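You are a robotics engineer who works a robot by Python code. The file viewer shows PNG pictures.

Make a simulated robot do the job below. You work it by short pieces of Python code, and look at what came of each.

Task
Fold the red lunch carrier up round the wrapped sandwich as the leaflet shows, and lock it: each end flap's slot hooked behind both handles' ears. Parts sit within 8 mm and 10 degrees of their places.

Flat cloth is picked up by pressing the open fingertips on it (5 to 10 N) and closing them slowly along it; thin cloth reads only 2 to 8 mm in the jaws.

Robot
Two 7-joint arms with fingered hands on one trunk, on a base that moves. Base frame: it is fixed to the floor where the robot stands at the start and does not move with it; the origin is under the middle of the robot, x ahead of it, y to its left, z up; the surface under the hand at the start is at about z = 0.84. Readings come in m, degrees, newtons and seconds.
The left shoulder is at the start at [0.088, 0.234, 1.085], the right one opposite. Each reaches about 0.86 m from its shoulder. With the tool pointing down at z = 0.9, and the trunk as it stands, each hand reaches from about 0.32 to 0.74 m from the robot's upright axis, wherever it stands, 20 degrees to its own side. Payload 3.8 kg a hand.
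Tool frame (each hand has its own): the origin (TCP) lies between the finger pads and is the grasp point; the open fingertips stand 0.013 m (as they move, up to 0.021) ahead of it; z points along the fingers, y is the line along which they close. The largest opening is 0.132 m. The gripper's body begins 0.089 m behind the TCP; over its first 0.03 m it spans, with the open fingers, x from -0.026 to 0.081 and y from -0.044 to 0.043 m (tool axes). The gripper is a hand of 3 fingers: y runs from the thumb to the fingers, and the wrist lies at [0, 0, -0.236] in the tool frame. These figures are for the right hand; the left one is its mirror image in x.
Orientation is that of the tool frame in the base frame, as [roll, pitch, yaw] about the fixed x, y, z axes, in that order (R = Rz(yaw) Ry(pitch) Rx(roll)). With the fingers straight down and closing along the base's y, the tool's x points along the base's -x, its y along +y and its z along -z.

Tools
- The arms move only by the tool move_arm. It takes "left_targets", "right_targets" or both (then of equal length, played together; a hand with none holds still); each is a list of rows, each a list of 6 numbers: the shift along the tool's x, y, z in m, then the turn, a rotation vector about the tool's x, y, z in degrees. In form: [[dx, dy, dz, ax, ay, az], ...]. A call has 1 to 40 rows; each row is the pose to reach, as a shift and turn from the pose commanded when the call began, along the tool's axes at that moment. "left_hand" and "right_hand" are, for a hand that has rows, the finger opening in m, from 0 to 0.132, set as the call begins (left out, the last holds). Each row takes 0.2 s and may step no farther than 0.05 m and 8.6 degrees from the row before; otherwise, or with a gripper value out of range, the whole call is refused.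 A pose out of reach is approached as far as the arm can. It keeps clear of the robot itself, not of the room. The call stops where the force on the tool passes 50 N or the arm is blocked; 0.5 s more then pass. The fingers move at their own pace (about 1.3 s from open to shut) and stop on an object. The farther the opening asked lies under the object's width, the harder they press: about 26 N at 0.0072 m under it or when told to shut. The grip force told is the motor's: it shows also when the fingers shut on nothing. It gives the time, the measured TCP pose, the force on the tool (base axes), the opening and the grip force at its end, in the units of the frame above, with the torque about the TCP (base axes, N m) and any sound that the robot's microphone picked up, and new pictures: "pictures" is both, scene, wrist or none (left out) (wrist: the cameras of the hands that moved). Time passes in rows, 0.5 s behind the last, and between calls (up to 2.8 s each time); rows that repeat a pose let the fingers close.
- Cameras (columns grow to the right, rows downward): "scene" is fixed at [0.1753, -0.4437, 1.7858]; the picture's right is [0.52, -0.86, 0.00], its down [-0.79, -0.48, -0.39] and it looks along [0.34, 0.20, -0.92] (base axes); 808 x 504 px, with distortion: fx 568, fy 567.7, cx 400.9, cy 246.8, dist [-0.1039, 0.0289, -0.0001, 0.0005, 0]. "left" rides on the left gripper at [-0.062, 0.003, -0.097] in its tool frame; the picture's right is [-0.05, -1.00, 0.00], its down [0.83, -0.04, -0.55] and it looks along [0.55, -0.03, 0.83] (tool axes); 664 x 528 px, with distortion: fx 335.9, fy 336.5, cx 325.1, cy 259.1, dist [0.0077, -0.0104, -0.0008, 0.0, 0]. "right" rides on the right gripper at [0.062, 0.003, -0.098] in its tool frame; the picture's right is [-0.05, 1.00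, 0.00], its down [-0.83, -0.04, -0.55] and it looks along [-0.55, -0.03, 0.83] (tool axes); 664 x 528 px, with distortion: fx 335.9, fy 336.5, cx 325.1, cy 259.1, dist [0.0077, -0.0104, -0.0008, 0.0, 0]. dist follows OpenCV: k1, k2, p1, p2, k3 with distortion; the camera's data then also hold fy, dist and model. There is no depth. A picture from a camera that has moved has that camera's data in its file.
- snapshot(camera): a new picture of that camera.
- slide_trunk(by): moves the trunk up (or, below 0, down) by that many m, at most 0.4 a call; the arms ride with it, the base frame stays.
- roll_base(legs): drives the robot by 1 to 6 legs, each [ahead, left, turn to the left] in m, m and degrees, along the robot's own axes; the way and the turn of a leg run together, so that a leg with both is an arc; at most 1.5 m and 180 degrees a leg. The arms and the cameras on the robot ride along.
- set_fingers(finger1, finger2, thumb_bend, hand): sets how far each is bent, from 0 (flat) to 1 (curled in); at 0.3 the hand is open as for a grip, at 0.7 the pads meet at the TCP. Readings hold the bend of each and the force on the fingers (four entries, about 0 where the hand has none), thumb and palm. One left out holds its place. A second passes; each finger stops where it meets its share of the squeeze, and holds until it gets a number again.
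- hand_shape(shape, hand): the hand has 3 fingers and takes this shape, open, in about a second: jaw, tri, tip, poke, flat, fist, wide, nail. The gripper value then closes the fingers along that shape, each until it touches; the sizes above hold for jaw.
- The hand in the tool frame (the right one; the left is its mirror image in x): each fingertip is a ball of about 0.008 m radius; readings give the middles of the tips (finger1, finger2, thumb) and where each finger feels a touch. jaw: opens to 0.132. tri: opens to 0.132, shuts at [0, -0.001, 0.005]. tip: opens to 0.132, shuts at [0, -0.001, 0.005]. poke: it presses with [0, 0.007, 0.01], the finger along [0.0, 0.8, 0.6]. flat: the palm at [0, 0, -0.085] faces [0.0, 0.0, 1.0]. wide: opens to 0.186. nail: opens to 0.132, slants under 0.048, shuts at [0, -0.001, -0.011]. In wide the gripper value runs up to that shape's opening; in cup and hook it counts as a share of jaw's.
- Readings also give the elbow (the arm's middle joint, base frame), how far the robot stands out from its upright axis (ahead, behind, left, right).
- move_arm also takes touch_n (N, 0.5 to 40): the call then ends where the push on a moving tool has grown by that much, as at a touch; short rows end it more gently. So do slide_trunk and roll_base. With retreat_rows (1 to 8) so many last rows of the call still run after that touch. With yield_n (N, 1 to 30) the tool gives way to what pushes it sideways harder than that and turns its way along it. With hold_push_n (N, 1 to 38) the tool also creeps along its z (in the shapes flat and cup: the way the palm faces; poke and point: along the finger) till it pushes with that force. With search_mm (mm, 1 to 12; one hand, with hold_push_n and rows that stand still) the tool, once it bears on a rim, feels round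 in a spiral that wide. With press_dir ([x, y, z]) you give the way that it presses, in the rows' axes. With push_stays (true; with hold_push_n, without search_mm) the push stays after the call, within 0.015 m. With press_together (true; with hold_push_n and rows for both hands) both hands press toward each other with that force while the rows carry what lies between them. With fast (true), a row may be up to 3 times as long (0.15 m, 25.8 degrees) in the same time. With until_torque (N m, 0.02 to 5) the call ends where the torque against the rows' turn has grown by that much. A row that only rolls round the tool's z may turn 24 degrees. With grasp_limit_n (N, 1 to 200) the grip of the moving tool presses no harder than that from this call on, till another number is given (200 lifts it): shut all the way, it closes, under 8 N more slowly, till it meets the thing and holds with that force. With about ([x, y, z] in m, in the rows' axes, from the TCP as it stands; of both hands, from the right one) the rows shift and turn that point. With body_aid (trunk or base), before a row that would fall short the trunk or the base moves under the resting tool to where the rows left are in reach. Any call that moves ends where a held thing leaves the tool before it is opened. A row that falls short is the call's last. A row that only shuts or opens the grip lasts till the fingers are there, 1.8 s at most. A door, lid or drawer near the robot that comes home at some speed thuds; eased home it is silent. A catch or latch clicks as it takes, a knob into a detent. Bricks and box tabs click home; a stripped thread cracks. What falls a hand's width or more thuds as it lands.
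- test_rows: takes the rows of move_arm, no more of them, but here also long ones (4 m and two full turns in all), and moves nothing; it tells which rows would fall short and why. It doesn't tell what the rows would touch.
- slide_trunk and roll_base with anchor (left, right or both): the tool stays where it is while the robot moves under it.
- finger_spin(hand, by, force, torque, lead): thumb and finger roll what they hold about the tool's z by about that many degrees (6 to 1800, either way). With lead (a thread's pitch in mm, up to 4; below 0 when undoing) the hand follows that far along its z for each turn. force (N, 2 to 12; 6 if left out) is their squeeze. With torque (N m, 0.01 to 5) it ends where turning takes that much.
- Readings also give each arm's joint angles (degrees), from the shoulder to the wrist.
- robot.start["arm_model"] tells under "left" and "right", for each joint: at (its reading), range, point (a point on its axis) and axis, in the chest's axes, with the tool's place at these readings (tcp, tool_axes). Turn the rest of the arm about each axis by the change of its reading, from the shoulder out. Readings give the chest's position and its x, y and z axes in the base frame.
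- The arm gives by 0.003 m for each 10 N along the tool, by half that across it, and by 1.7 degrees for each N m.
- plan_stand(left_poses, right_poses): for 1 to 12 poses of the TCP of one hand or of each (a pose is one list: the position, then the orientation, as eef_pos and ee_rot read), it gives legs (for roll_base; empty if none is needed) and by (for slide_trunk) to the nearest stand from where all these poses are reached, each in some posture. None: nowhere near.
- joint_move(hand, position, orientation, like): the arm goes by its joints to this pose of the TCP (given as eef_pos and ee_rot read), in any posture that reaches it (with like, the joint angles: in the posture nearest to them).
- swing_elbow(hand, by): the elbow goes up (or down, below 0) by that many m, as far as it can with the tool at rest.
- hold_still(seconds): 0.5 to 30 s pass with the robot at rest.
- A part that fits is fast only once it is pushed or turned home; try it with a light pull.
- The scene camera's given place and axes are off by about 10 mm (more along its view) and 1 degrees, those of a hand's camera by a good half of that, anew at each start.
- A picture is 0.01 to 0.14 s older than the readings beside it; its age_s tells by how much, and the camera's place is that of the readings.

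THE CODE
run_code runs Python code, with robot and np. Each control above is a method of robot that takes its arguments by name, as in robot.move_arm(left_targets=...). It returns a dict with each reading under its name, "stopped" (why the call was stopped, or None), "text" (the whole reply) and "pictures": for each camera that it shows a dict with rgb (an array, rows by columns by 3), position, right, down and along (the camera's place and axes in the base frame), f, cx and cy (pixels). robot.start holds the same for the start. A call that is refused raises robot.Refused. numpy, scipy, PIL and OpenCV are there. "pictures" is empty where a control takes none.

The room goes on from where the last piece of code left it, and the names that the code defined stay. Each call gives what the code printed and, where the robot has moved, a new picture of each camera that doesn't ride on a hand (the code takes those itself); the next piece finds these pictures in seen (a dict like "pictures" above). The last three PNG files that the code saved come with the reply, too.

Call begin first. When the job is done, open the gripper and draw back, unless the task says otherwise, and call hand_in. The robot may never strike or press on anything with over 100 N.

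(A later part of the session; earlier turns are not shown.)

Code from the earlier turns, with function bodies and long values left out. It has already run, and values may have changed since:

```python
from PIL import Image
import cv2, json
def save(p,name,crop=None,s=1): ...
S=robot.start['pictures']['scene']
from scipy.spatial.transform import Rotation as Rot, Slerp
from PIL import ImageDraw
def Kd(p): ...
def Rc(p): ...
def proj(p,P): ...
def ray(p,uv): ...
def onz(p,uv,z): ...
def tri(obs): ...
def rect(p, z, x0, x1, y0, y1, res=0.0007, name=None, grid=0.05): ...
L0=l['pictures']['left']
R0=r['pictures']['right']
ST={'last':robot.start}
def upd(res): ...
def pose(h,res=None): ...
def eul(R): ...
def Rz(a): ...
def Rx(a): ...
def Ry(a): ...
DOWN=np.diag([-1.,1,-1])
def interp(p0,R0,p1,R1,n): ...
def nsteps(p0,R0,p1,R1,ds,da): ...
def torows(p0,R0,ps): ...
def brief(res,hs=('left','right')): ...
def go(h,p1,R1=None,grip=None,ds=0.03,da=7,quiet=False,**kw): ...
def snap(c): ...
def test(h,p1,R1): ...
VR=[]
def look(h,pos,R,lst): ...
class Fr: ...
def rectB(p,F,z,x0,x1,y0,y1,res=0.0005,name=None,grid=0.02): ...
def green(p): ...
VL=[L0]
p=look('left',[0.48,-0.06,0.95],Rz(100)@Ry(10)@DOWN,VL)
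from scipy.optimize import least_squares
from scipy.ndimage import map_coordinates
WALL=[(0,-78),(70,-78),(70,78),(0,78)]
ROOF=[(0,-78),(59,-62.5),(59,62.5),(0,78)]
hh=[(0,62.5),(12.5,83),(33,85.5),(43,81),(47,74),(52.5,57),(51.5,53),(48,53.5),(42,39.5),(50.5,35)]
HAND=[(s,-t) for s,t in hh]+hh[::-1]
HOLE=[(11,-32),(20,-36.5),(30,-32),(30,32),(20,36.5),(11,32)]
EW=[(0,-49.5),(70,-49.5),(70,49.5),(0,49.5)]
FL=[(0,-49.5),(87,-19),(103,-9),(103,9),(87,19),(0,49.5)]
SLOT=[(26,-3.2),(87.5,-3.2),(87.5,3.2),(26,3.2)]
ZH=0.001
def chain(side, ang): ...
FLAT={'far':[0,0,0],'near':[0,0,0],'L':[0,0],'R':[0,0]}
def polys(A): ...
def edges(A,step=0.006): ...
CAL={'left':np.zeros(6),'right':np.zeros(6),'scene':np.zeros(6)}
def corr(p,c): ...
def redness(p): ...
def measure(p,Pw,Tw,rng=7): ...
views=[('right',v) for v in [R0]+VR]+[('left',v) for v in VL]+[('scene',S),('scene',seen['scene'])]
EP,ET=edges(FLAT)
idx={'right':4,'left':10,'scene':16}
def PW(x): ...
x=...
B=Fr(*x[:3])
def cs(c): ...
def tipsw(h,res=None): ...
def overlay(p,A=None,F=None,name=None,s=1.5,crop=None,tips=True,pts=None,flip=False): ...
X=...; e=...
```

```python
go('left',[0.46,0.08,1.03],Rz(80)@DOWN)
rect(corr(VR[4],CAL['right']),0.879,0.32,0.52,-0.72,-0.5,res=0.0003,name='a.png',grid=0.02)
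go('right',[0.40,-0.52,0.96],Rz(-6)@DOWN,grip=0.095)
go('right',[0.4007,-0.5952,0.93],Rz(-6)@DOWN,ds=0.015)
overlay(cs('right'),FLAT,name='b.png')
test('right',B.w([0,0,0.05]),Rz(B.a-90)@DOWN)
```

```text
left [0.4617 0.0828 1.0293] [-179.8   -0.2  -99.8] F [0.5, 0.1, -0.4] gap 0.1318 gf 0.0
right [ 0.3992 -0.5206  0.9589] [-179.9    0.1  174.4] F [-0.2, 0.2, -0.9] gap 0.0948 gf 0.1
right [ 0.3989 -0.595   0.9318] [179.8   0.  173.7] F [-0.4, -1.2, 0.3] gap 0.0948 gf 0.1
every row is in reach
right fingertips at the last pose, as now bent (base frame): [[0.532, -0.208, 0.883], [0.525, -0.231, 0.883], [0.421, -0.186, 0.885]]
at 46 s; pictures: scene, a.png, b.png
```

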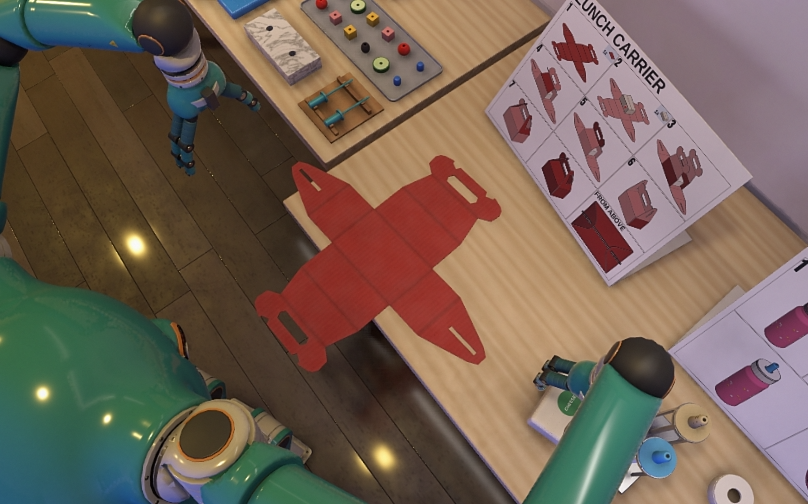

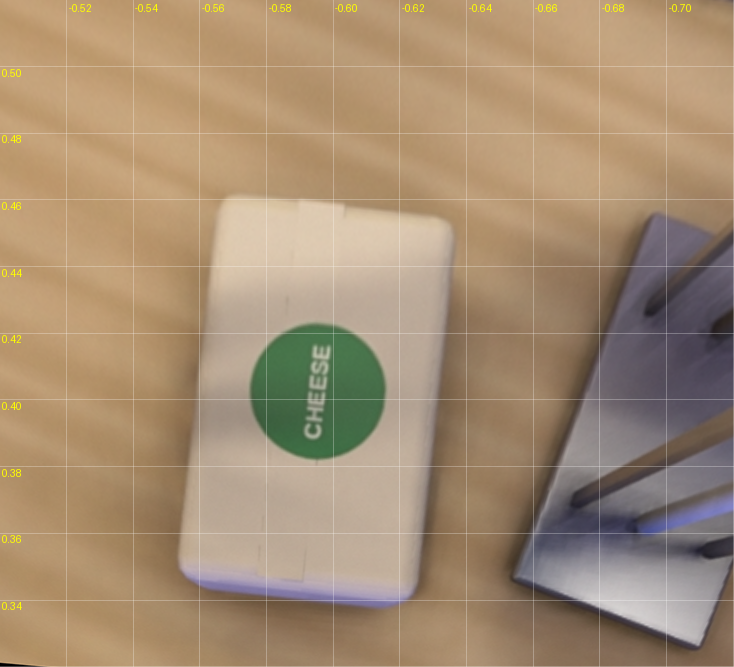

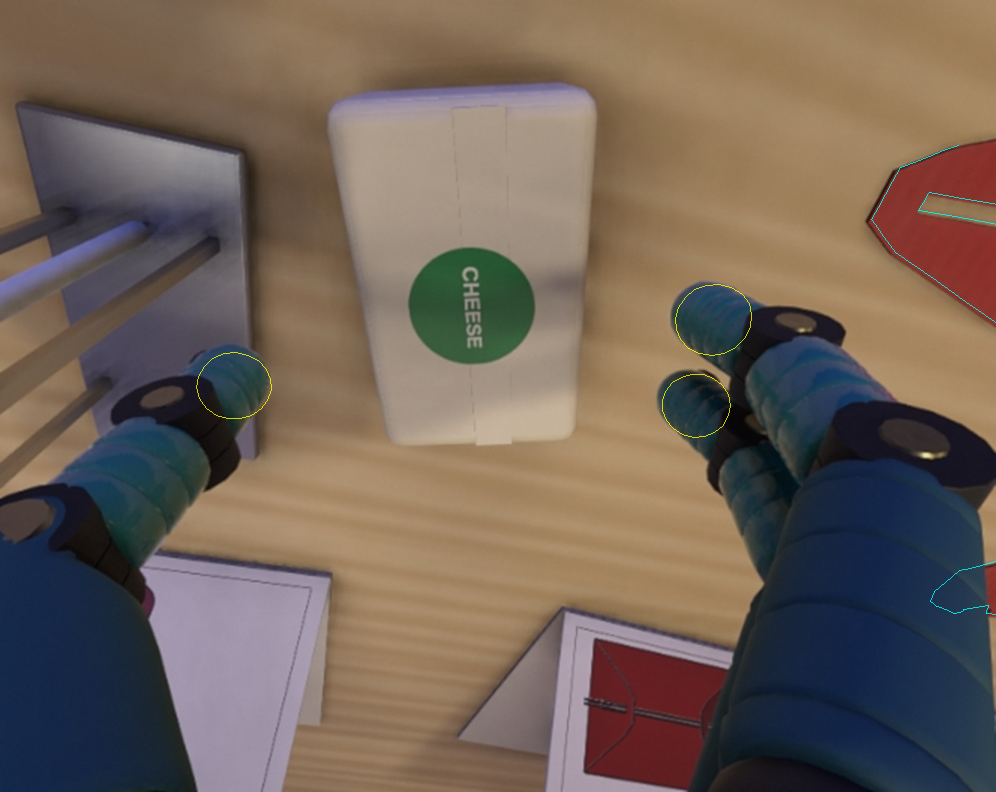

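```python
def still(h,n=3,**kw):
    res=upd(robot.move_arm(**{h+'_targets':[[0]*6]*n},**kw)); brief(res,(h,)); return res
f0=upd(robot.hold_still(seconds=1))['right_ft_force'];print(f0)
go('right',[0.4015,-0.595,0.867],Rz(-6.3)@DOWN,ds=0.008,touch_n=5)
res=still('right',6,right_hand=0.05,grasp_limit_n=7)
print(res['right_fingertips'],res['right_finger forces'])
p0,_=pose('right')
go('right',p0+[0,0,0.05],ds=0.008)
print(upd(robot.hold_still(seconds=1.5))['right_ft_force'])
overlay(cs('right'),FLAT,name='b.png')
```

```text
[-0.2, -0.4, 0.2]
right [ 0.4022 -0.5943  0.8673] [-179.8   -0.4  173.7] F [-0.1, -0.1, 0.0] gap 0.0948 gf 0.2
right [ 0.4019 -0.5944  0.8672] [-179.8   -0.4  173.7] F [-0.4, 0.5, -0.2] gap 0.0696 gf 6.9
[[0.0121, 0.0395, 0.0046], [-0.0114, 0.0397, 0.0053], [0.0002, -0.0466, 0.0034]] [3.3, 3.5, 0.0, 0.1, 7.1, 0.1]
right [ 0.4001 -0.5954  0.9175] [-179.8   -0.4  173.7] F [0.0, 0.2, -1.4] gap 0.0696 gf 7.0
[0.3, 0.3, -1.6]
at 55 s; pictures: scene, b.png
```

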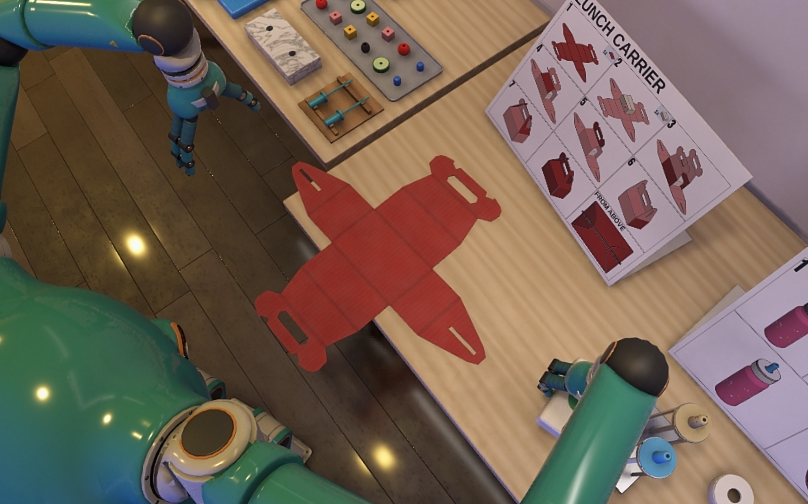

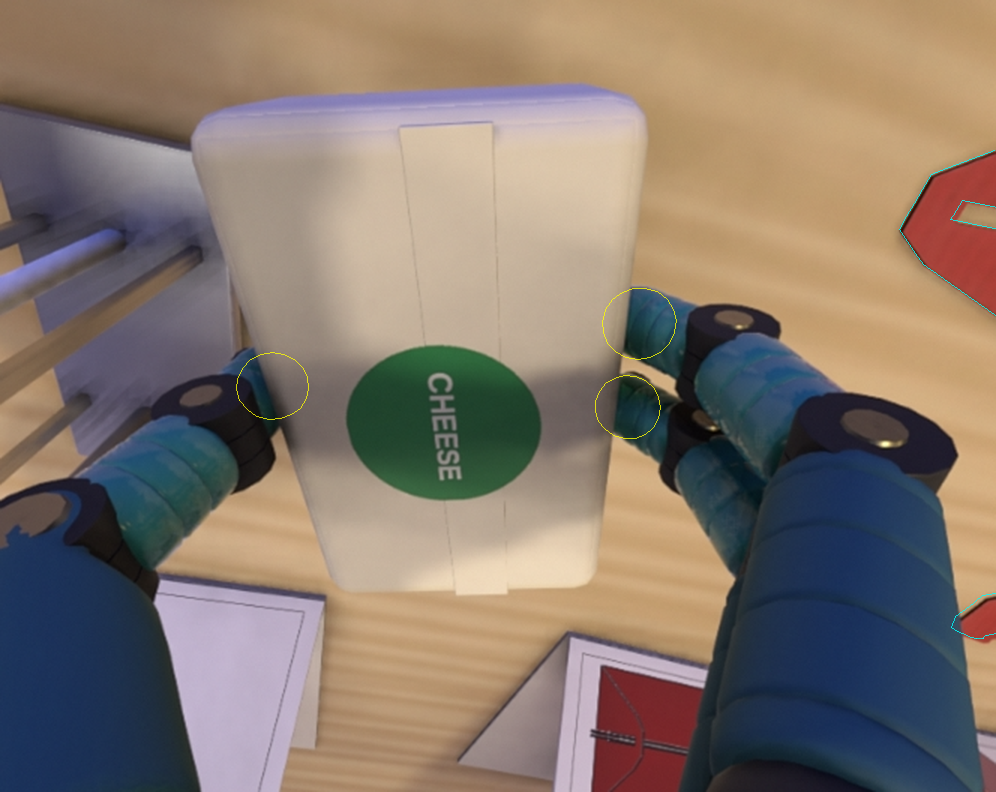

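```python
p=cs('right'); pp,RR=pose('right')
c=onz(p,[np.array([443.5,422])/1.5-.5],pp[2]+0.014)[0]; off=RR.T@(c-pp); print(off)
go('right',[0.43,-0.45,0.93],ds=0.02)
Rp=Rz(B.a-90)@DOWN
tgt=B.w([0,0,0.06])-Rp@np.array([off[0],off[1],0])
go('right',tgt,Rp,ds=0.02,da=5)
upd(robot.hold_still(seconds=0.5))
overlay(cs('right'),FLAT,name='b.png')
```

```text
[ 0.0007 -0.0047 -0.014 ]
right [ 0.4314 -0.4505  0.9298] [-179.7   -0.4  173.7] F [0.2, 0.4, -0.4] gap 0.0696 gf 7.0
right [ 0.479  -0.2044  0.9018] [-180.    -0.3   72.5] F [0.1, -0.3, -1.1] gap 0.0696 gf 7.3
at 62 s; pictures: scene, b.png
```

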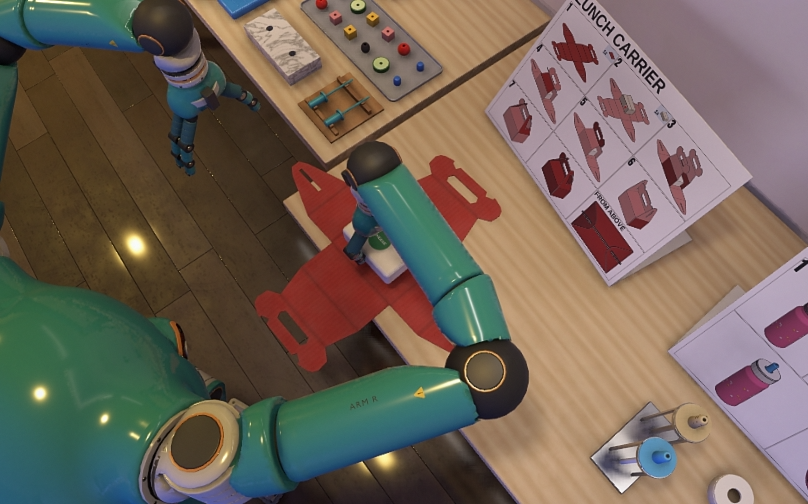

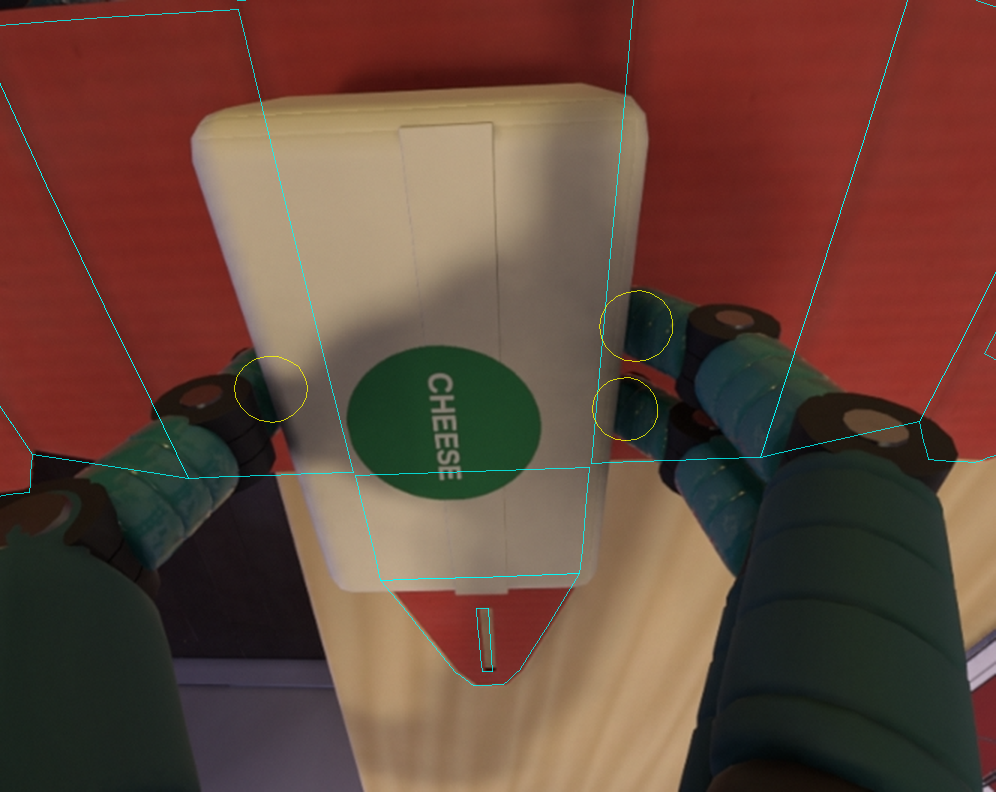

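```python
tg=tgt.copy(); tg[2]=0.875
go('right',tg,Rp,ds=0.007)
tg[2]=0.8675
go('right',tg,Rp,ds=0.001,touch_n=3)
print(upd(robot.hold_still(seconds=1))['right_ft_force'])
still('right',4,right_hand=0.10)
tg[2]=0.97
go('right',tg,Rp,ds=0.015)
upd(robot.hold_still(seconds=0.5))
p=cs('right');overlay(p,FLAT,name='b.png')
rectB(p,B,0.0425,-0.08,0.08,-0.1,0.1,res=0.0003,name='a.png',grid=0.01)
```

```text
right [ 0.4782 -0.2064  0.8757] [179.8   0.1  72.7] F [0.1, -0.1, 0.0] gap 0.0696 gf 6.6
STOPPED: stopped in row 9 (right hand): the force on the tool changed by as much as was asked; the commanded pose now lies on the row's line, as far along as the tool got
right [ 0.4798 -0.2048  0.8677] [179.9   0.   72.7] F [-0.2, -0.7, -0.6] gap 0.0696 gf 6.6
[0.3, -0.4, 0.9]
right [ 0.4797 -0.2049  0.8678] [-180.     0.    72.3] F [-0.7, 0.2, 0.5] gap 0.0979 gf 0.1
right [ 0.479  -0.2047  0.9723] [-180.     0.    72.3] F [0.4, 0.1, 0.6] gap 0.0979 gf 0.0
at 71 s; pictures: scene, b.png, a.png
```

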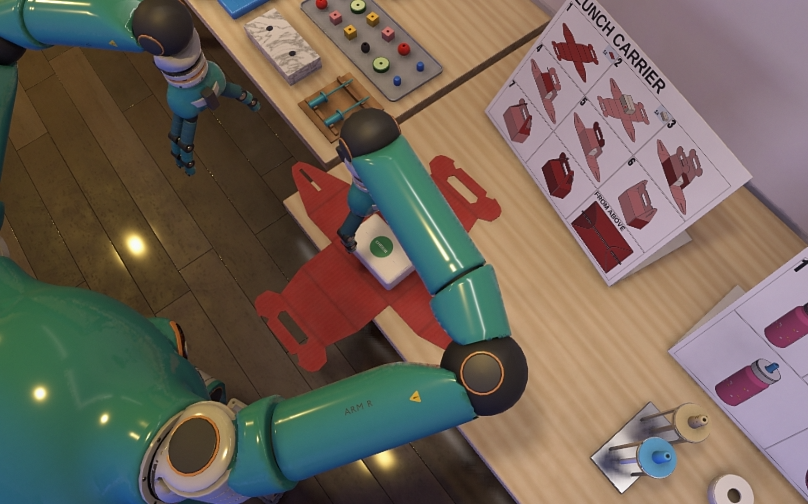

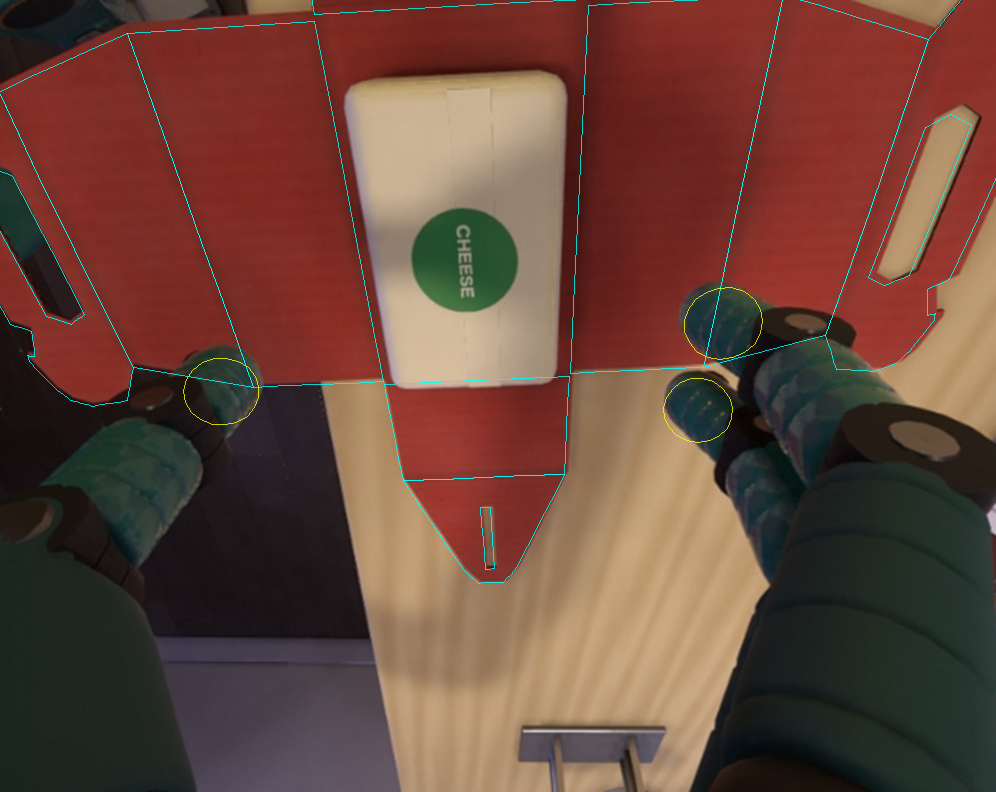

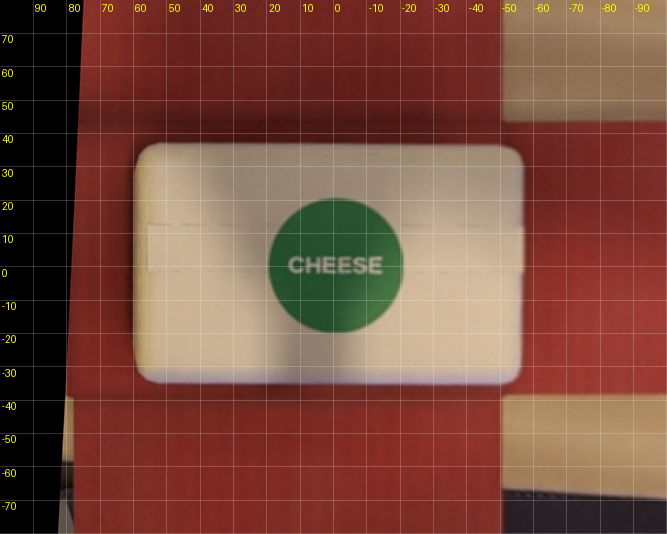

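```python
go('right',[0.50,-0.30,1.02],Rp)
res=upd(robot.roll_base(legs=[[-0.06,-0.036,0],[0,0,-17.4]])); brief(res); print(res['robot x, y, heading'],res['chest position'],res['stands out'])
def TR(x,z):
    x=np.array(x,float);z=np.array(z,float);z/=np.linalg.norm(z);x=x-z*(x@z);x/=np.linalg.norm(x); return np.c_[x,np.cross(z,x),z]
def hpose(side,ang,s=0.026,Y=-0.060,tilt=0,F=None):
    F=F or B
    p,d,t=chain(side,ang)[2]; sg=-np.sign(Y)
    z=np.array([0,sg,0])*np.cos(np.radians(tilt))-d*np.sin(np.radians(tilt))
    return F.w(p+d*s+[0,Y,0]),F.R@TR(d,z)
for ang in ([0,0,0],[45,0,0],[100,0,0],[100,70,-70]):
    print(ang,hpose('near',ang)[0]); test('right',*hpose('near',ang))
```

```text
right [ 0.5033 -0.3014  1.0187] [-179.9   -0.1   72.8] F [0.1, -1.1, 0.4] gap 0.0979 gf 0.1
left [ 0.4045 -0.0964  1.0294] [ 180.     0.1 -117.4] F [-0.1, -0.5, -0.6] gap 0.1318 gf 0.0
right [ 0.3304 -0.4742  1.019 ] [-180.     0.    55.5] F [0.1, -0.1, 0.4] gap 0.0979 gf 0.1
[-0.0608, -0.0405, -17.3] [-0.0234, -0.0477, 1.0847] [0.58, 0.28, 0.419, 0.55]
[0, 0, 0] [ 0.2612 -0.1993  0.841 ]
every row is in reach
right fingertips at the last pose, as now bent (base frame): [[0.252, -0.19, 0.898], [0.275, -0.197, 0.898], [0.263, -0.195, 0.782]]
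[45, 0, 0] [ 0.3045 -0.2129  0.9506]
every row is in reach
right fingertips at the last pose, as now bent (base frame): [[0.337, -0.217, 0.999], [0.353, -0.222, 0.982], [0.267, -0.196, 0.909]]
[100, 0, 0] [ 0.4348 -0.2538  0.9936]
every row is in reach
right fingertips at the last pose, as now bent (base frame): [[0.492, -0.266, 0.995], [0.488, -0.264, 0.972], [0.381, -0.232, 1.004]]
[100, 70, -70] [ 0.4804 -0.2681  0.9458]
every row is in reach
right fingertips at the last pose, as now bent (base frame): [[0.538, -0.28, 0.947], [0.534, -0.279, 0.924], [0.427, -0.246, 0.956]]
at 75 s; pictures: scene
```

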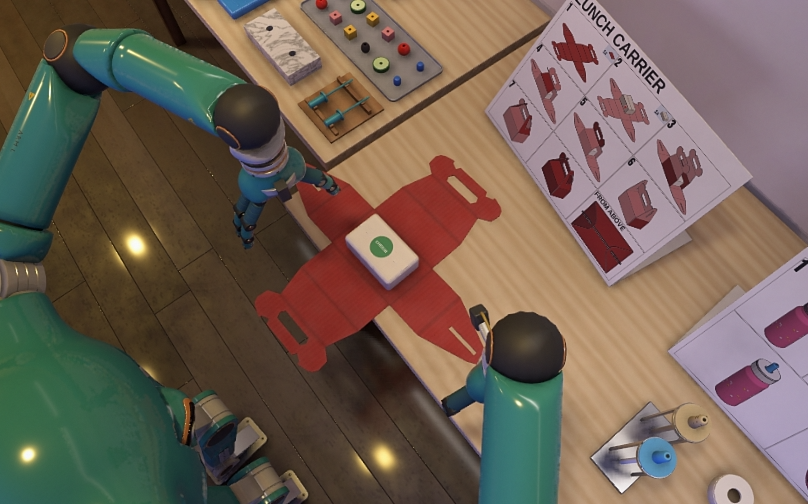

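```python
def Bv(v,F=None): return (F or B).R@np.array(v,float)
Rh=B.R@TR([0,-np.cos(np.radians(20)),np.sin(np.radians(20))],[0,-np.sin(np.radians(20)),-np.cos(np.radians(20))])
go('left',B.w([0,0.122,0.08]),Rh,grip=0.055)
res=upd(robot.hold_still(seconds=0.5)); ft=np.array(res['left_fingertips']); print(ft)
best=min(np.arange(-8,8,0.1),key=lambda a:abs(((Rh@Rx(a))@ft.T)[2,:2].min()-((Rh@Rx(a))@ft.T)[2,2])); print(best)
Rh2=Rh@Rx(best); zt=(Rh2@ft.T)[2].min(); print(Rh2@ft.T)
go('left',B.w([0,0.122,0.0015+0.008-zt+0.004]),Rh2,ds=0.012)
res=still('left',6,hold_push_n=5,push_stays=True,press_dir=list(Rh2.T@np.array([0,0,-1.])))
print(B.l(tipsw('left')),res['left_finger forces'])
overlay(cs('left'),FLAT,name='a.png')
```

```text
left [ 0.5127 -0.0881  0.9198] [ 179.9  -20.  -107.2] F [0.5, -0.2, 0.5] gap 0.0614 gf 0.0
[[-0.0124  0.0348  0.0054]
 [ 0.0114  0.0348  0.0056]
 [ 0.0001 -0.0367  0.0038]]
-4.900000000000011
[[-0.0303 -0.037   0.0338]
 [ 0.0208 -0.0006 -0.0132]
 [-0.0065  0.0014 -0.0065]]
left [ 0.5113 -0.0858  0.8596] [ 175.5  -20.3 -107.4] F [0.7, -1.0, 2.6] gap 0.0541 gf 0.0
left [ 0.5114 -0.086   0.8587] [ 175.6  -20.3 -107.5] F [0.8, -0.8, 4.7] gap 0.0546 gf 0.0
[[-0.0353  0.1338  0.0119]
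 [-0.0353  0.1114  0.0199]
 [ 0.0357  0.1211  0.0126]] [0.0, 0.0, 0.0, 0.1, 5.3, 0.0]
at 80 s; pictures: scene, a.png
```

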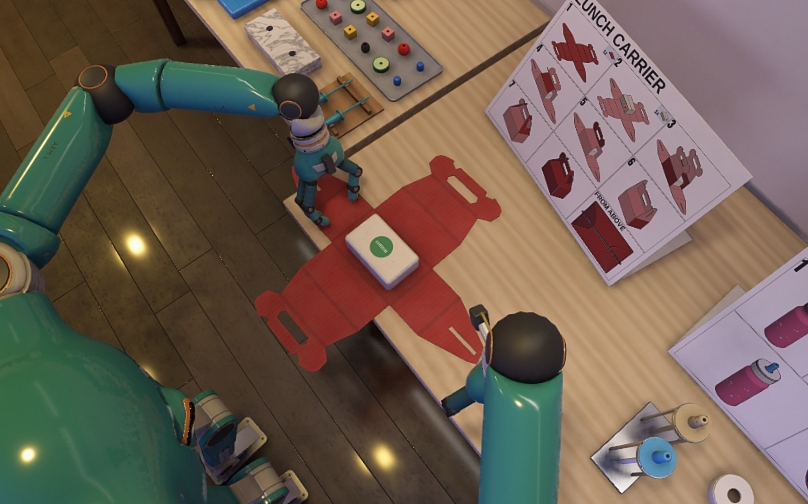

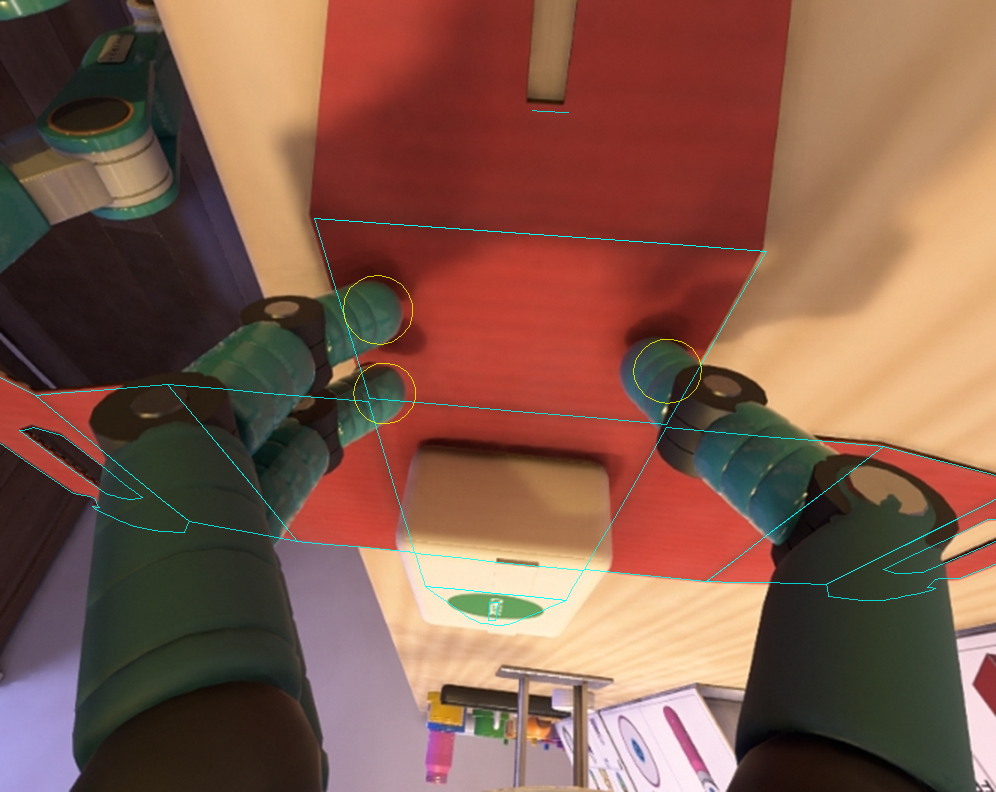

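```python
p0,R0_=pose('left'); go('left',p0+[0,0,0.003],Rh@Rx(-2.6))
Rh2=Rh@Rx(-2.6)
res=still('left',6,hold_push_n=6,push_stays=True,press_dir=list(Rh2.T@np.array([0,0,-1.])))
print(B.l(tipsw('left')),res['left_finger forces'])
pn,Rn=hpose('near',[0,0,0])
pre=pn+Bv([-0.01,-0.09,0])
go('right',pre+[0,0,0.12],Rn,grip=0.05)
go('right',pre,Rn)
upd(robot.hold_still(seconds=0.5)); brief(ST['last']); print(ST['last']['right_joint angles'],B.l(ST['last']['right_elbow']))
overlay(cs('right'),FLAT,name='a.png')
```

```text
left [ 0.5117 -0.0851  0.86  ] [ 176.8  -19.7 -107.3] F [0.0, 0.2, -0.6] gap 0.0546 gf 0.0
left [ 0.5118 -0.0867  0.8591] [ 176.8  -19.8 -107.3] F [-0.9, 0.5, 5.1] gap 0.0544 gf 0.2
[[-0.0354  0.1331  0.0122]
 [-0.0346  0.1104  0.0195]
 [ 0.0364  0.1211  0.0132]] [3.4, 0.0, 0.1, 0.1, 2.3, 0.1]
right [ 0.2484 -0.325   0.9752] [107.  -15.5 141.4] F [-0.2, -0.5, -0.2] gap 0.0502 gf 0.1
  > right hand out of reach, approached as far as the arm can: row 15 (row 15: joint 3, 5 at its end (1 is at the shoulder); short by 0.004 m and 2.0 degrees)
right [ 0.248  -0.3252  0.974 ] [107.1 -15.6 141.4] F [-0.6, 0.2, 0.5] gap 0.0502 gf 0.1
  > right hand out of reach, approached as far as the arm can: row 1 (row 1: joint 3, 5 at its end (1 is at the shoulder); short by 0.027 m and 6.0 degrees)
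left [ 0.5116 -0.0868  0.859 ] [ 176.7  -19.7 -107.3] F [0.1, 1.3, 6.0] gap 0.0549 gf 0.1
right [ 0.248  -0.3252  0.974 ] [107.1 -15.6 141.4] F [0.2, -0.2, -0.6] gap 0.0502 gf 0.0
[153.3, 124.5, -145.7, 134.1, 164.8, -33.8, -76.6] [-0.486  -0.553   0.2825]
at 86 s; pictures: scene, a.png
```

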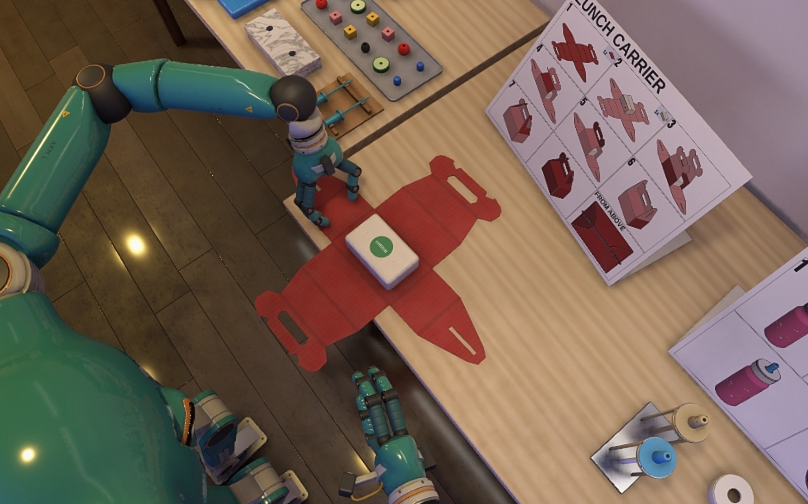

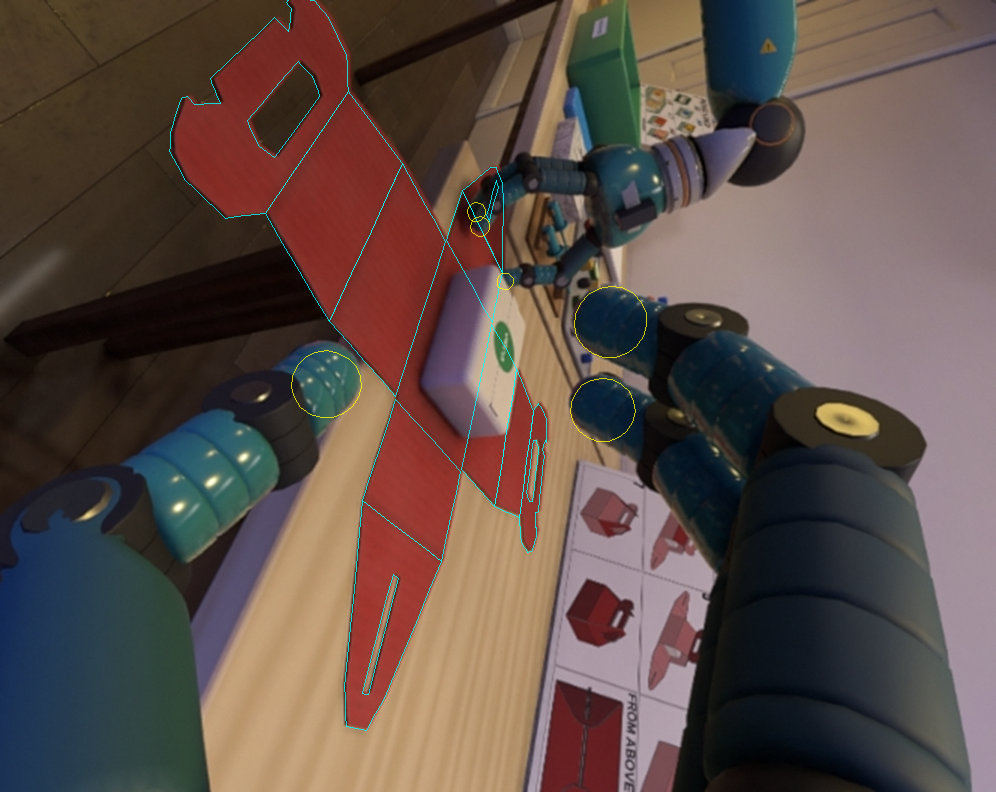

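```python
AM=robot.start['arm_model']
def chest(res=None):
    res=res or ST['last']; return np.array(res['chest position']),np.array(res['chest axes']).T
def fk(h,q,ch=None):
    m=AM[h]; c,C=ch or chest(); R=np.eye(3);t=np.zeros(3); pts=[]
    for i in range(7):
        p=np.array(m['point'][i]);a=np.array(m['axis'][i]); pts.append(c+C@(R@p+t))
        Ri=Rot.from_rotvec(a/np.linalg.norm(a)*np.radians(q[i]-m['at'][i])).as_matrix()
        t=t+R@(p-Ri@p); R=R@Ri
    return c+C@(R@np.array(m['tcp'])+t),C@R@np.array(m['tool_axes']).T,np.array(pts)
for h in('left','right'):
    p,R,pts=fk(h,ST['last'][h+'_joint angles']); print(p-pose(h)[0],np.degrees(Rot.from_matrix(R.T@pose(h)[1]).magnitude()),pts[3],ST['last'][h+'_elbow'])
def ik(h,p,R,q0,ch=None,w=0.002):
    rg=np.array(AM[h]['range']); mid=rg.mean(1);hw=(rg[:,1]-rg[:,0])/2
    def f(q):
        pp,RR,_=fk(h,q,ch); return np.r_[(pp-p)*10,Rot.from_matrix(R.T@RR).as_rotvec()*2,w*10*((q-mid)/hw)**3]
    o=least_squares(f,np.clip(q0,rg[:,0]+1,rg[:,1]-1),bounds=(rg[:,0],rg[:,1]),x_scale=30,max_nfev=60)
    return o.x,np.linalg.norm(o.fun[:6]),np.min(np.minimum(o.x-rg[:,0],rg[:,1]-o.x))
def iks(h,p,R,n=12,ch=None):
    rg=np.array(AM[h]['range']); rs=np.random.RandomState(0); out=[]
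    for i in range(n):
        q,e,m=ik(h,p,R,rg[:,0]+(rg[:,1]-rg[:,0])*rs.uniform(.2,.8,7),ch)
        if e<0.02 and not any(np.abs(q-o[0]).max()<15 for o in out): out.append((q,m))
    for q,m in out: print(np.round(q),'margin %.0f'%m,'elbow',B.l(fk(h,q,ch)[2][3]))
    return out
sol=iks('right',pre,Rn)
for q,m in sol:
    print('--')
    for ang in ([0,0,0],[30,0,0],[60,0,0],[90,0,0],[110,0,0],[100,70,-70]):
        q,e,m=ik('right',*hpose('near',ang),q); print(ang,np.round(q),round(e,3),round(m),B.l(fk('right',q)[2][3]))
```

```text
[-0.0009  0.0017  0.0007] 0.12449635234717189 [0.4031 0.2489 1.0929] [0.4049, 0.2443, 1.0913]
[0.0005 0.0005 0.0005] 0.1522868930464884 [-0.1557 -0.5872  1.1238] [-0.1545, -0.5856, 1.1225]
[ 28.  78. -37. 113.  -8.  52.  57.] margin 31 elbow [-0.4266 -0.5449  0.1406]
[ 15.  36.   7. 112. 123. -79. -79.] margin 32 elbow [-0.5093 -0.4293 -0.0301]
[  71.   88.  -93.  114. -159.  -55. -151.] margin 5 elbow [-0.3487 -0.5341  0.2239]
--
[0, 0, 0] [ 38.  68. -44. 117. -17.  38.  66.] 0.0 27 [-0.3883 -0.5141  0.0925]
[30, 0, 0] [ 59.  81. -60. 124.   8.  34.  85.] 0.0 20 [-0.343  -0.5267  0.1841]
[60, 0, 0] [ 88.  84. -82. 118.  22.  39. 113.] 0.0 26 [-0.3017 -0.509   0.253 ]
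[90, 0, 0] [ 108.   76. -101.  101.   30.   50.  144.] 0.0 28 [-0.255  -0.4692  0.2883]
[110, 0, 0] [ 115.   67. -112.   86.   36.   59.  162.] 0.0 10 [-0.2199 -0.4285  0.296 ]
[100, 70, -70] [ 107.   62. -106.   76.   33.   62.  154.] 0.0 18 [-0.2057 -0.4139  0.2558]
--
[0, 0, 0] [ 20.  30.  -4. 116. 113. -69. -74.] 0.0 28 [-0.4827 -0.3939 -0.0517]
[30, 0, 0] [ 28.  33.  -0. 122. 113. -67. -29.] 0.0 22 [-0.4369 -0.4022 -0.0416]
[60, 0, 0] [ 41.  34.   2. 116. 113. -69.   9.] 0.0 28 [-0.363  -0.393  -0.0218]
[90, 0, 0] [ 54.  33.   1.  99. 114. -73.  36.] 0.0 42 [-0.2983 -0.3716  0.0071]
[110, 0, 0] [ 61.  32.  -0.  85. 114. -77.  49.] 0.0 38 [-0.2652 -0.3531  0.0271]
[100, 70, -70] [ 62.  30.  -2.  75. 114. -79.  31.] 0.0 36 [-0.2601 -0.341   0.0262]
--
[0, 0, 0] [  74.   77.  -92.  118. -153.  -40. -155.] 0.0 11 [-0.3056 -0.5063  0.1886]
[30, 0, 0] [  94.   84. -103.  124. -145.  -41. -122.] 0.0 19 [-0.2983 -0.5066  0.2579]
[60, 0, 0] [ 109.   83. -107.  118. -144.  -44.  -80.] 0.0 20 [-0.285  -0.4929  0.2964]
[90, 0, 0] [ 115.   75. -111.  101. -144.  -52.  -41.] 0.0 20 [-0.2494 -0.4598  0.3076]
[110, 0, 0] [ 115.   67. -113.   86. -143.  -60.  -18.] 0.0 21 [-0.2192 -0.4271  0.2983]
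[100, 70, -70] [ 111.   61. -114.   76. -141.  -64.  -30.] 0.0 23 [-0.2002 -0.4043  0.2706]
at 86 s; pictures: none, as the robot has not moved
```

```python
pm=B.w([-0.20,-0.19,0.16]); q,e,m=ik('right',pm,Rn,sol[0][0]); print(q,e,m)
q0=np.array(ST['last']['right_joint angles'])
for t in np.linspace(0,1,6): print(B.l(fk('right',q0+(q-q0)*t)[0]))
res=upd(robot.joint_move(hand='right',position=list(pm),orientation=eul(Rn),like=list(q))); brief(res); print(res['right_joint angles'])
go('right',pre,Rn)
upd(robot.hold_still(seconds=0.5)); brief(ST['last']); print(ST['last']['right_joint angles'],B.l(ST['last']['right_elbow']))
overlay(cs('right'),FLAT,name='a.png')
```

```text
[  8.7762  93.44     1.253  120.3135   3.8023  57.0655  72.0474] 5.633561868181317e-05 23.686525928528624
[-0.1796 -0.1834  0.1345]
[-0.0903 -0.2622  0.0948]
[-0.0252 -0.2643  0.1315]
[-0.031  -0.2053  0.1811]
[-0.1057 -0.1686  0.2006]
[-0.2  -0.19  0.16]
left [ 0.5117 -0.0866  0.8593] [ 176.6  -19.8 -107.2] F [0.3, -0.9, 4.6] gap 0.0539 gf 0.0
right [ 0.227  -0.3265  0.9996] [ 90.    0.2 162.5] F [0.4, 0.8, -0.1] gap 0.0501 gf 0.1
[7.7, 93.8, 2.4, 120.7, 4.3, 56.9, 71.5]
right [ 0.2231 -0.2801  0.8426] [ 89.9  -0.1 162.5] F [0.6, -1.0, 0.4] gap 0.0501 gf 0.1
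left [ 0.5119 -0.0867  0.859 ] [ 176.7  -19.8 -107.2] F [-0.1, 1.2, 6.6] gap 0.0542 gf 0.1
right [ 0.2231 -0.2803  0.8431] [ 90.1  -0.1 162.5] F [-0.4, -0.4, 0.7] gap 0.0501 gf 0.0
[22.5, 73.9, -28.1, 114.1, -15.2, 52.5, 64.7] [-0.4413 -0.5409  0.1193]
at 94 s; pictures: scene, a.png
```

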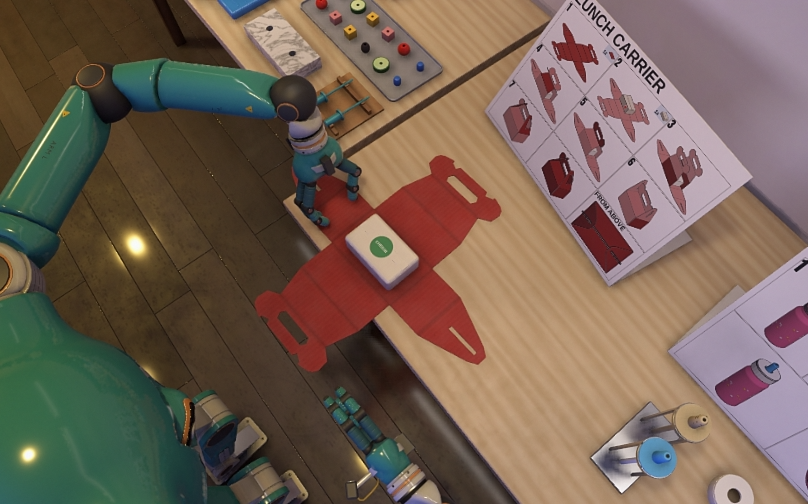

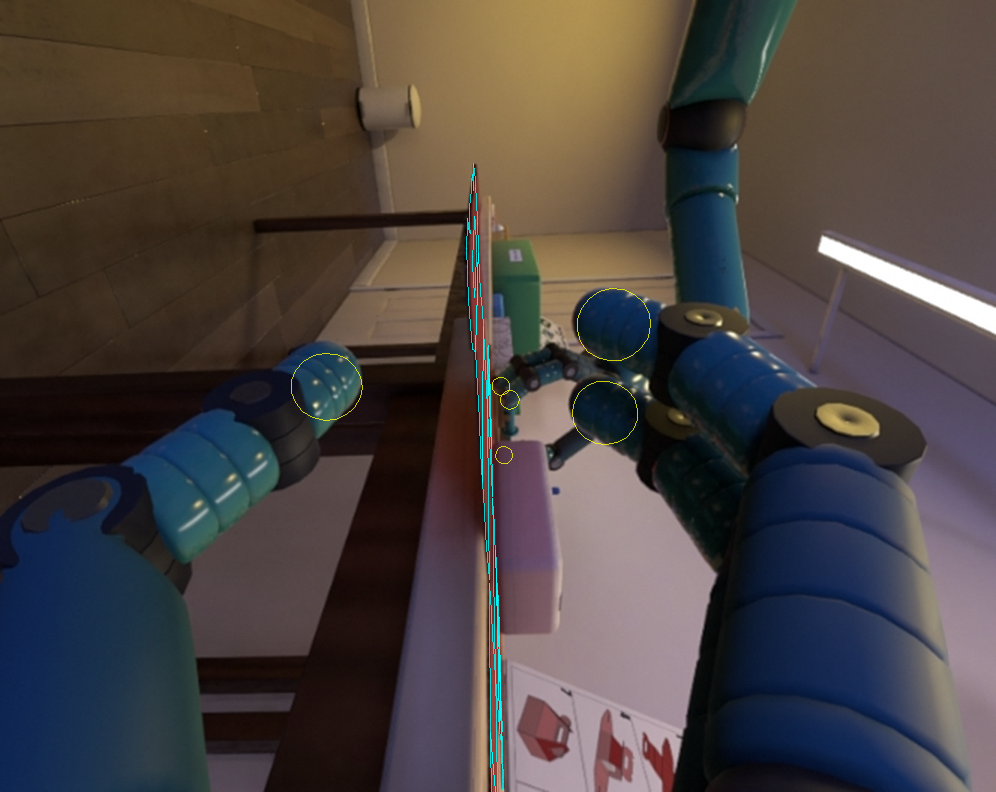

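```python
pn,Rn=hpose('near',[0,0,0],Y=-0.066)
go('right',pn+[0,0,0.002],Rn,ds=0.015)
res=still('right',8,right_hand=0.0,grasp_limit_n=10)
print(res['right_fingertips'],res['right_finger forces'],res['right_moment']);print(B.l(tipsw('right')))
overlay(cs('right'),FLAT,name='a.png')
```

```text
right [ 0.2587 -0.2048  0.8434] [ 90.1  -0.1 162.5] F [0.6, 0.0, 0.3] gap 0.0501 gf 0.1
right [ 0.2587 -0.2049  0.8433] [ 90.1  -0.1 162.5] F [0.4, 0.9, -0.2] gap 0.0 gf 9.8
[[0.0117, 0.0068, 0.0055], [-0.012, 0.0074, 0.0053], [-0.0001, -0.0066, 0.0037]] [4.4, 3.3, 0.0, 0.0, 8.1, 0.0] [-0.01, 0.05, -0.01]
[[-0.2174 -0.0605  0.0101]
 [-0.1937 -0.0608  0.0107]
 [-0.2056 -0.0624 -0.0033]]
at 99 s; pictures: scene, a.png
```

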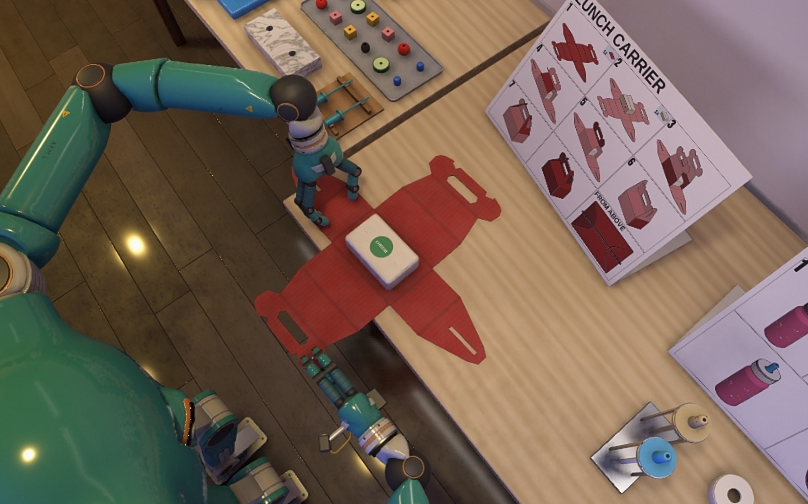

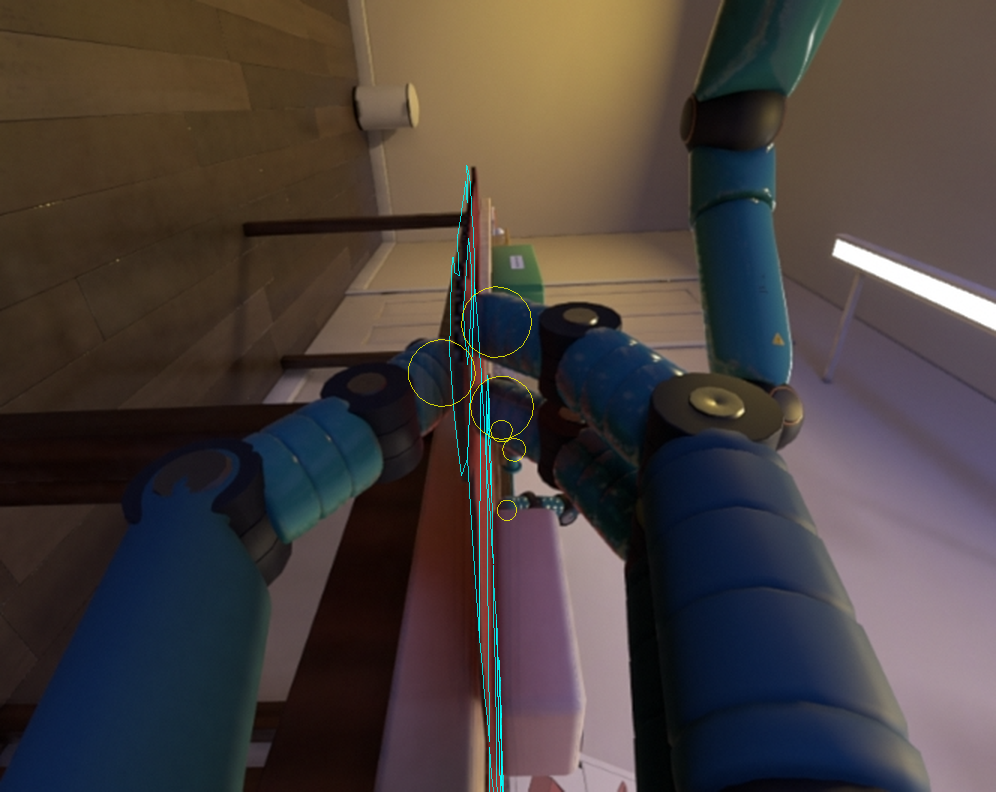

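```python
ZH=0.002
def path(h,ps,ds=0.015,da=5,grip=None,quiet=False,**kw):
    p0,R0=pose(h); seq=[];a,Ra=p0,R0
    for p,R in ps:
        seq+=interp(a,Ra,np.array(p),R,nsteps(a,Ra,np.array(p),R,ds,da)); a,Ra=np.array(p),R
    while seq:
        a={h+'_targets':torows(p0,R0,seq[:40])}
        if grip is not None:a[h+'_hand']=grip
        res=upd(robot.move_arm(**a,**kw))
        if res['stopped']:break
        p0,R0=seq[:40][-1]; seq=seq[40:]
    if not quiet: brief(res,(h,))
    return res
def angs(a0,a1,d=4):
    a0=np.array(a0,float);a1=np.array(a1,float); n=max(1,int(np.ceil(np.abs(np.r_[a1-a0,np.cumsum(a1-a0)]).max()/d))); return [a0+(a1-a0)*t for t in np.arange(1,n+1)/n]
def feel(h,sec=1.0):
    r=upd(robot.hold_still(seconds=sec)); print('  feel',h,'F(box)',np.round(B.R.T@np.array(r[h+'_ft_force']),2),'M',np.round(B.R.T@np.array(r[h+'_moment']),3),r[h+'_finger forces'],'tcp',B.l(r[h+'_eef_pos'])); return r
feel('right')
cur=[0,0,0]
for nxt in ([15,10,-8],[30,15,-12],[45,15,-12]):
    r=path('right',[hpose('near',a,Y=-0.066) for a in angs(cur,nxt)],touch_n=6); cur=nxt; feel('right')
    if r['stopped']:break
A=dict(FLAT);A['near']=cur
overlay(cs('left'),A,name='a.png');overlay(cs('scene'),A,name='c.png',s=2.5,crop=(200,80,620,440))
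```

```text
  feel right F(box) [0.24 1.23 0.6 ] M [ 0.032 -0.001  0.01 ] [4.4, 3.5, 0.0, 0.1, 8.0, 0.1] tcp [-0.2057 -0.0661  0.0033]
right [ 0.2683 -0.2084  0.8909] [ 90.1 -16.9 163. ] F [-1.8, -0.7, 0.3] gap 0.0 gf 10.5
  feel right F(box) [-2.15 -1.51 -0.4 ] M [-0.005  0.051  0.04 ] [5.5, 3.4, 0.0, 0.1, 9.8, 0.0] tcp [-0.1953 -0.0668  0.0507]
right [ 0.2889 -0.2144  0.9333] [ 89.7 -32.8 162.7] F [-1.9, -1.7, -0.3] gap 0.0 gf 10.0
  feel right F(box) [-0.95 -1.66 -0.2 ] M [0.017 0.047 0.01 ] [6.1, 2.6, 0.0, 0.0, 10.0, 0.0] tcp [-0.174  -0.066   0.0933]
right [ 0.316  -0.2214  0.9614] [ 89.8 -48.1 162.8] F [-1.8, -1.2, 0.8] gap 0.0 gf 9.9
  feel right F(box) [-1.75 -2.44  1.1 ] M [0.007 0.044 0.01 ] [6.3, 3.0, 0.1, 0.0, 9.9, 0.0] tcp [-0.1461 -0.0648  0.1213]
at 110 s; pictures: scene, a.png, c.png
```

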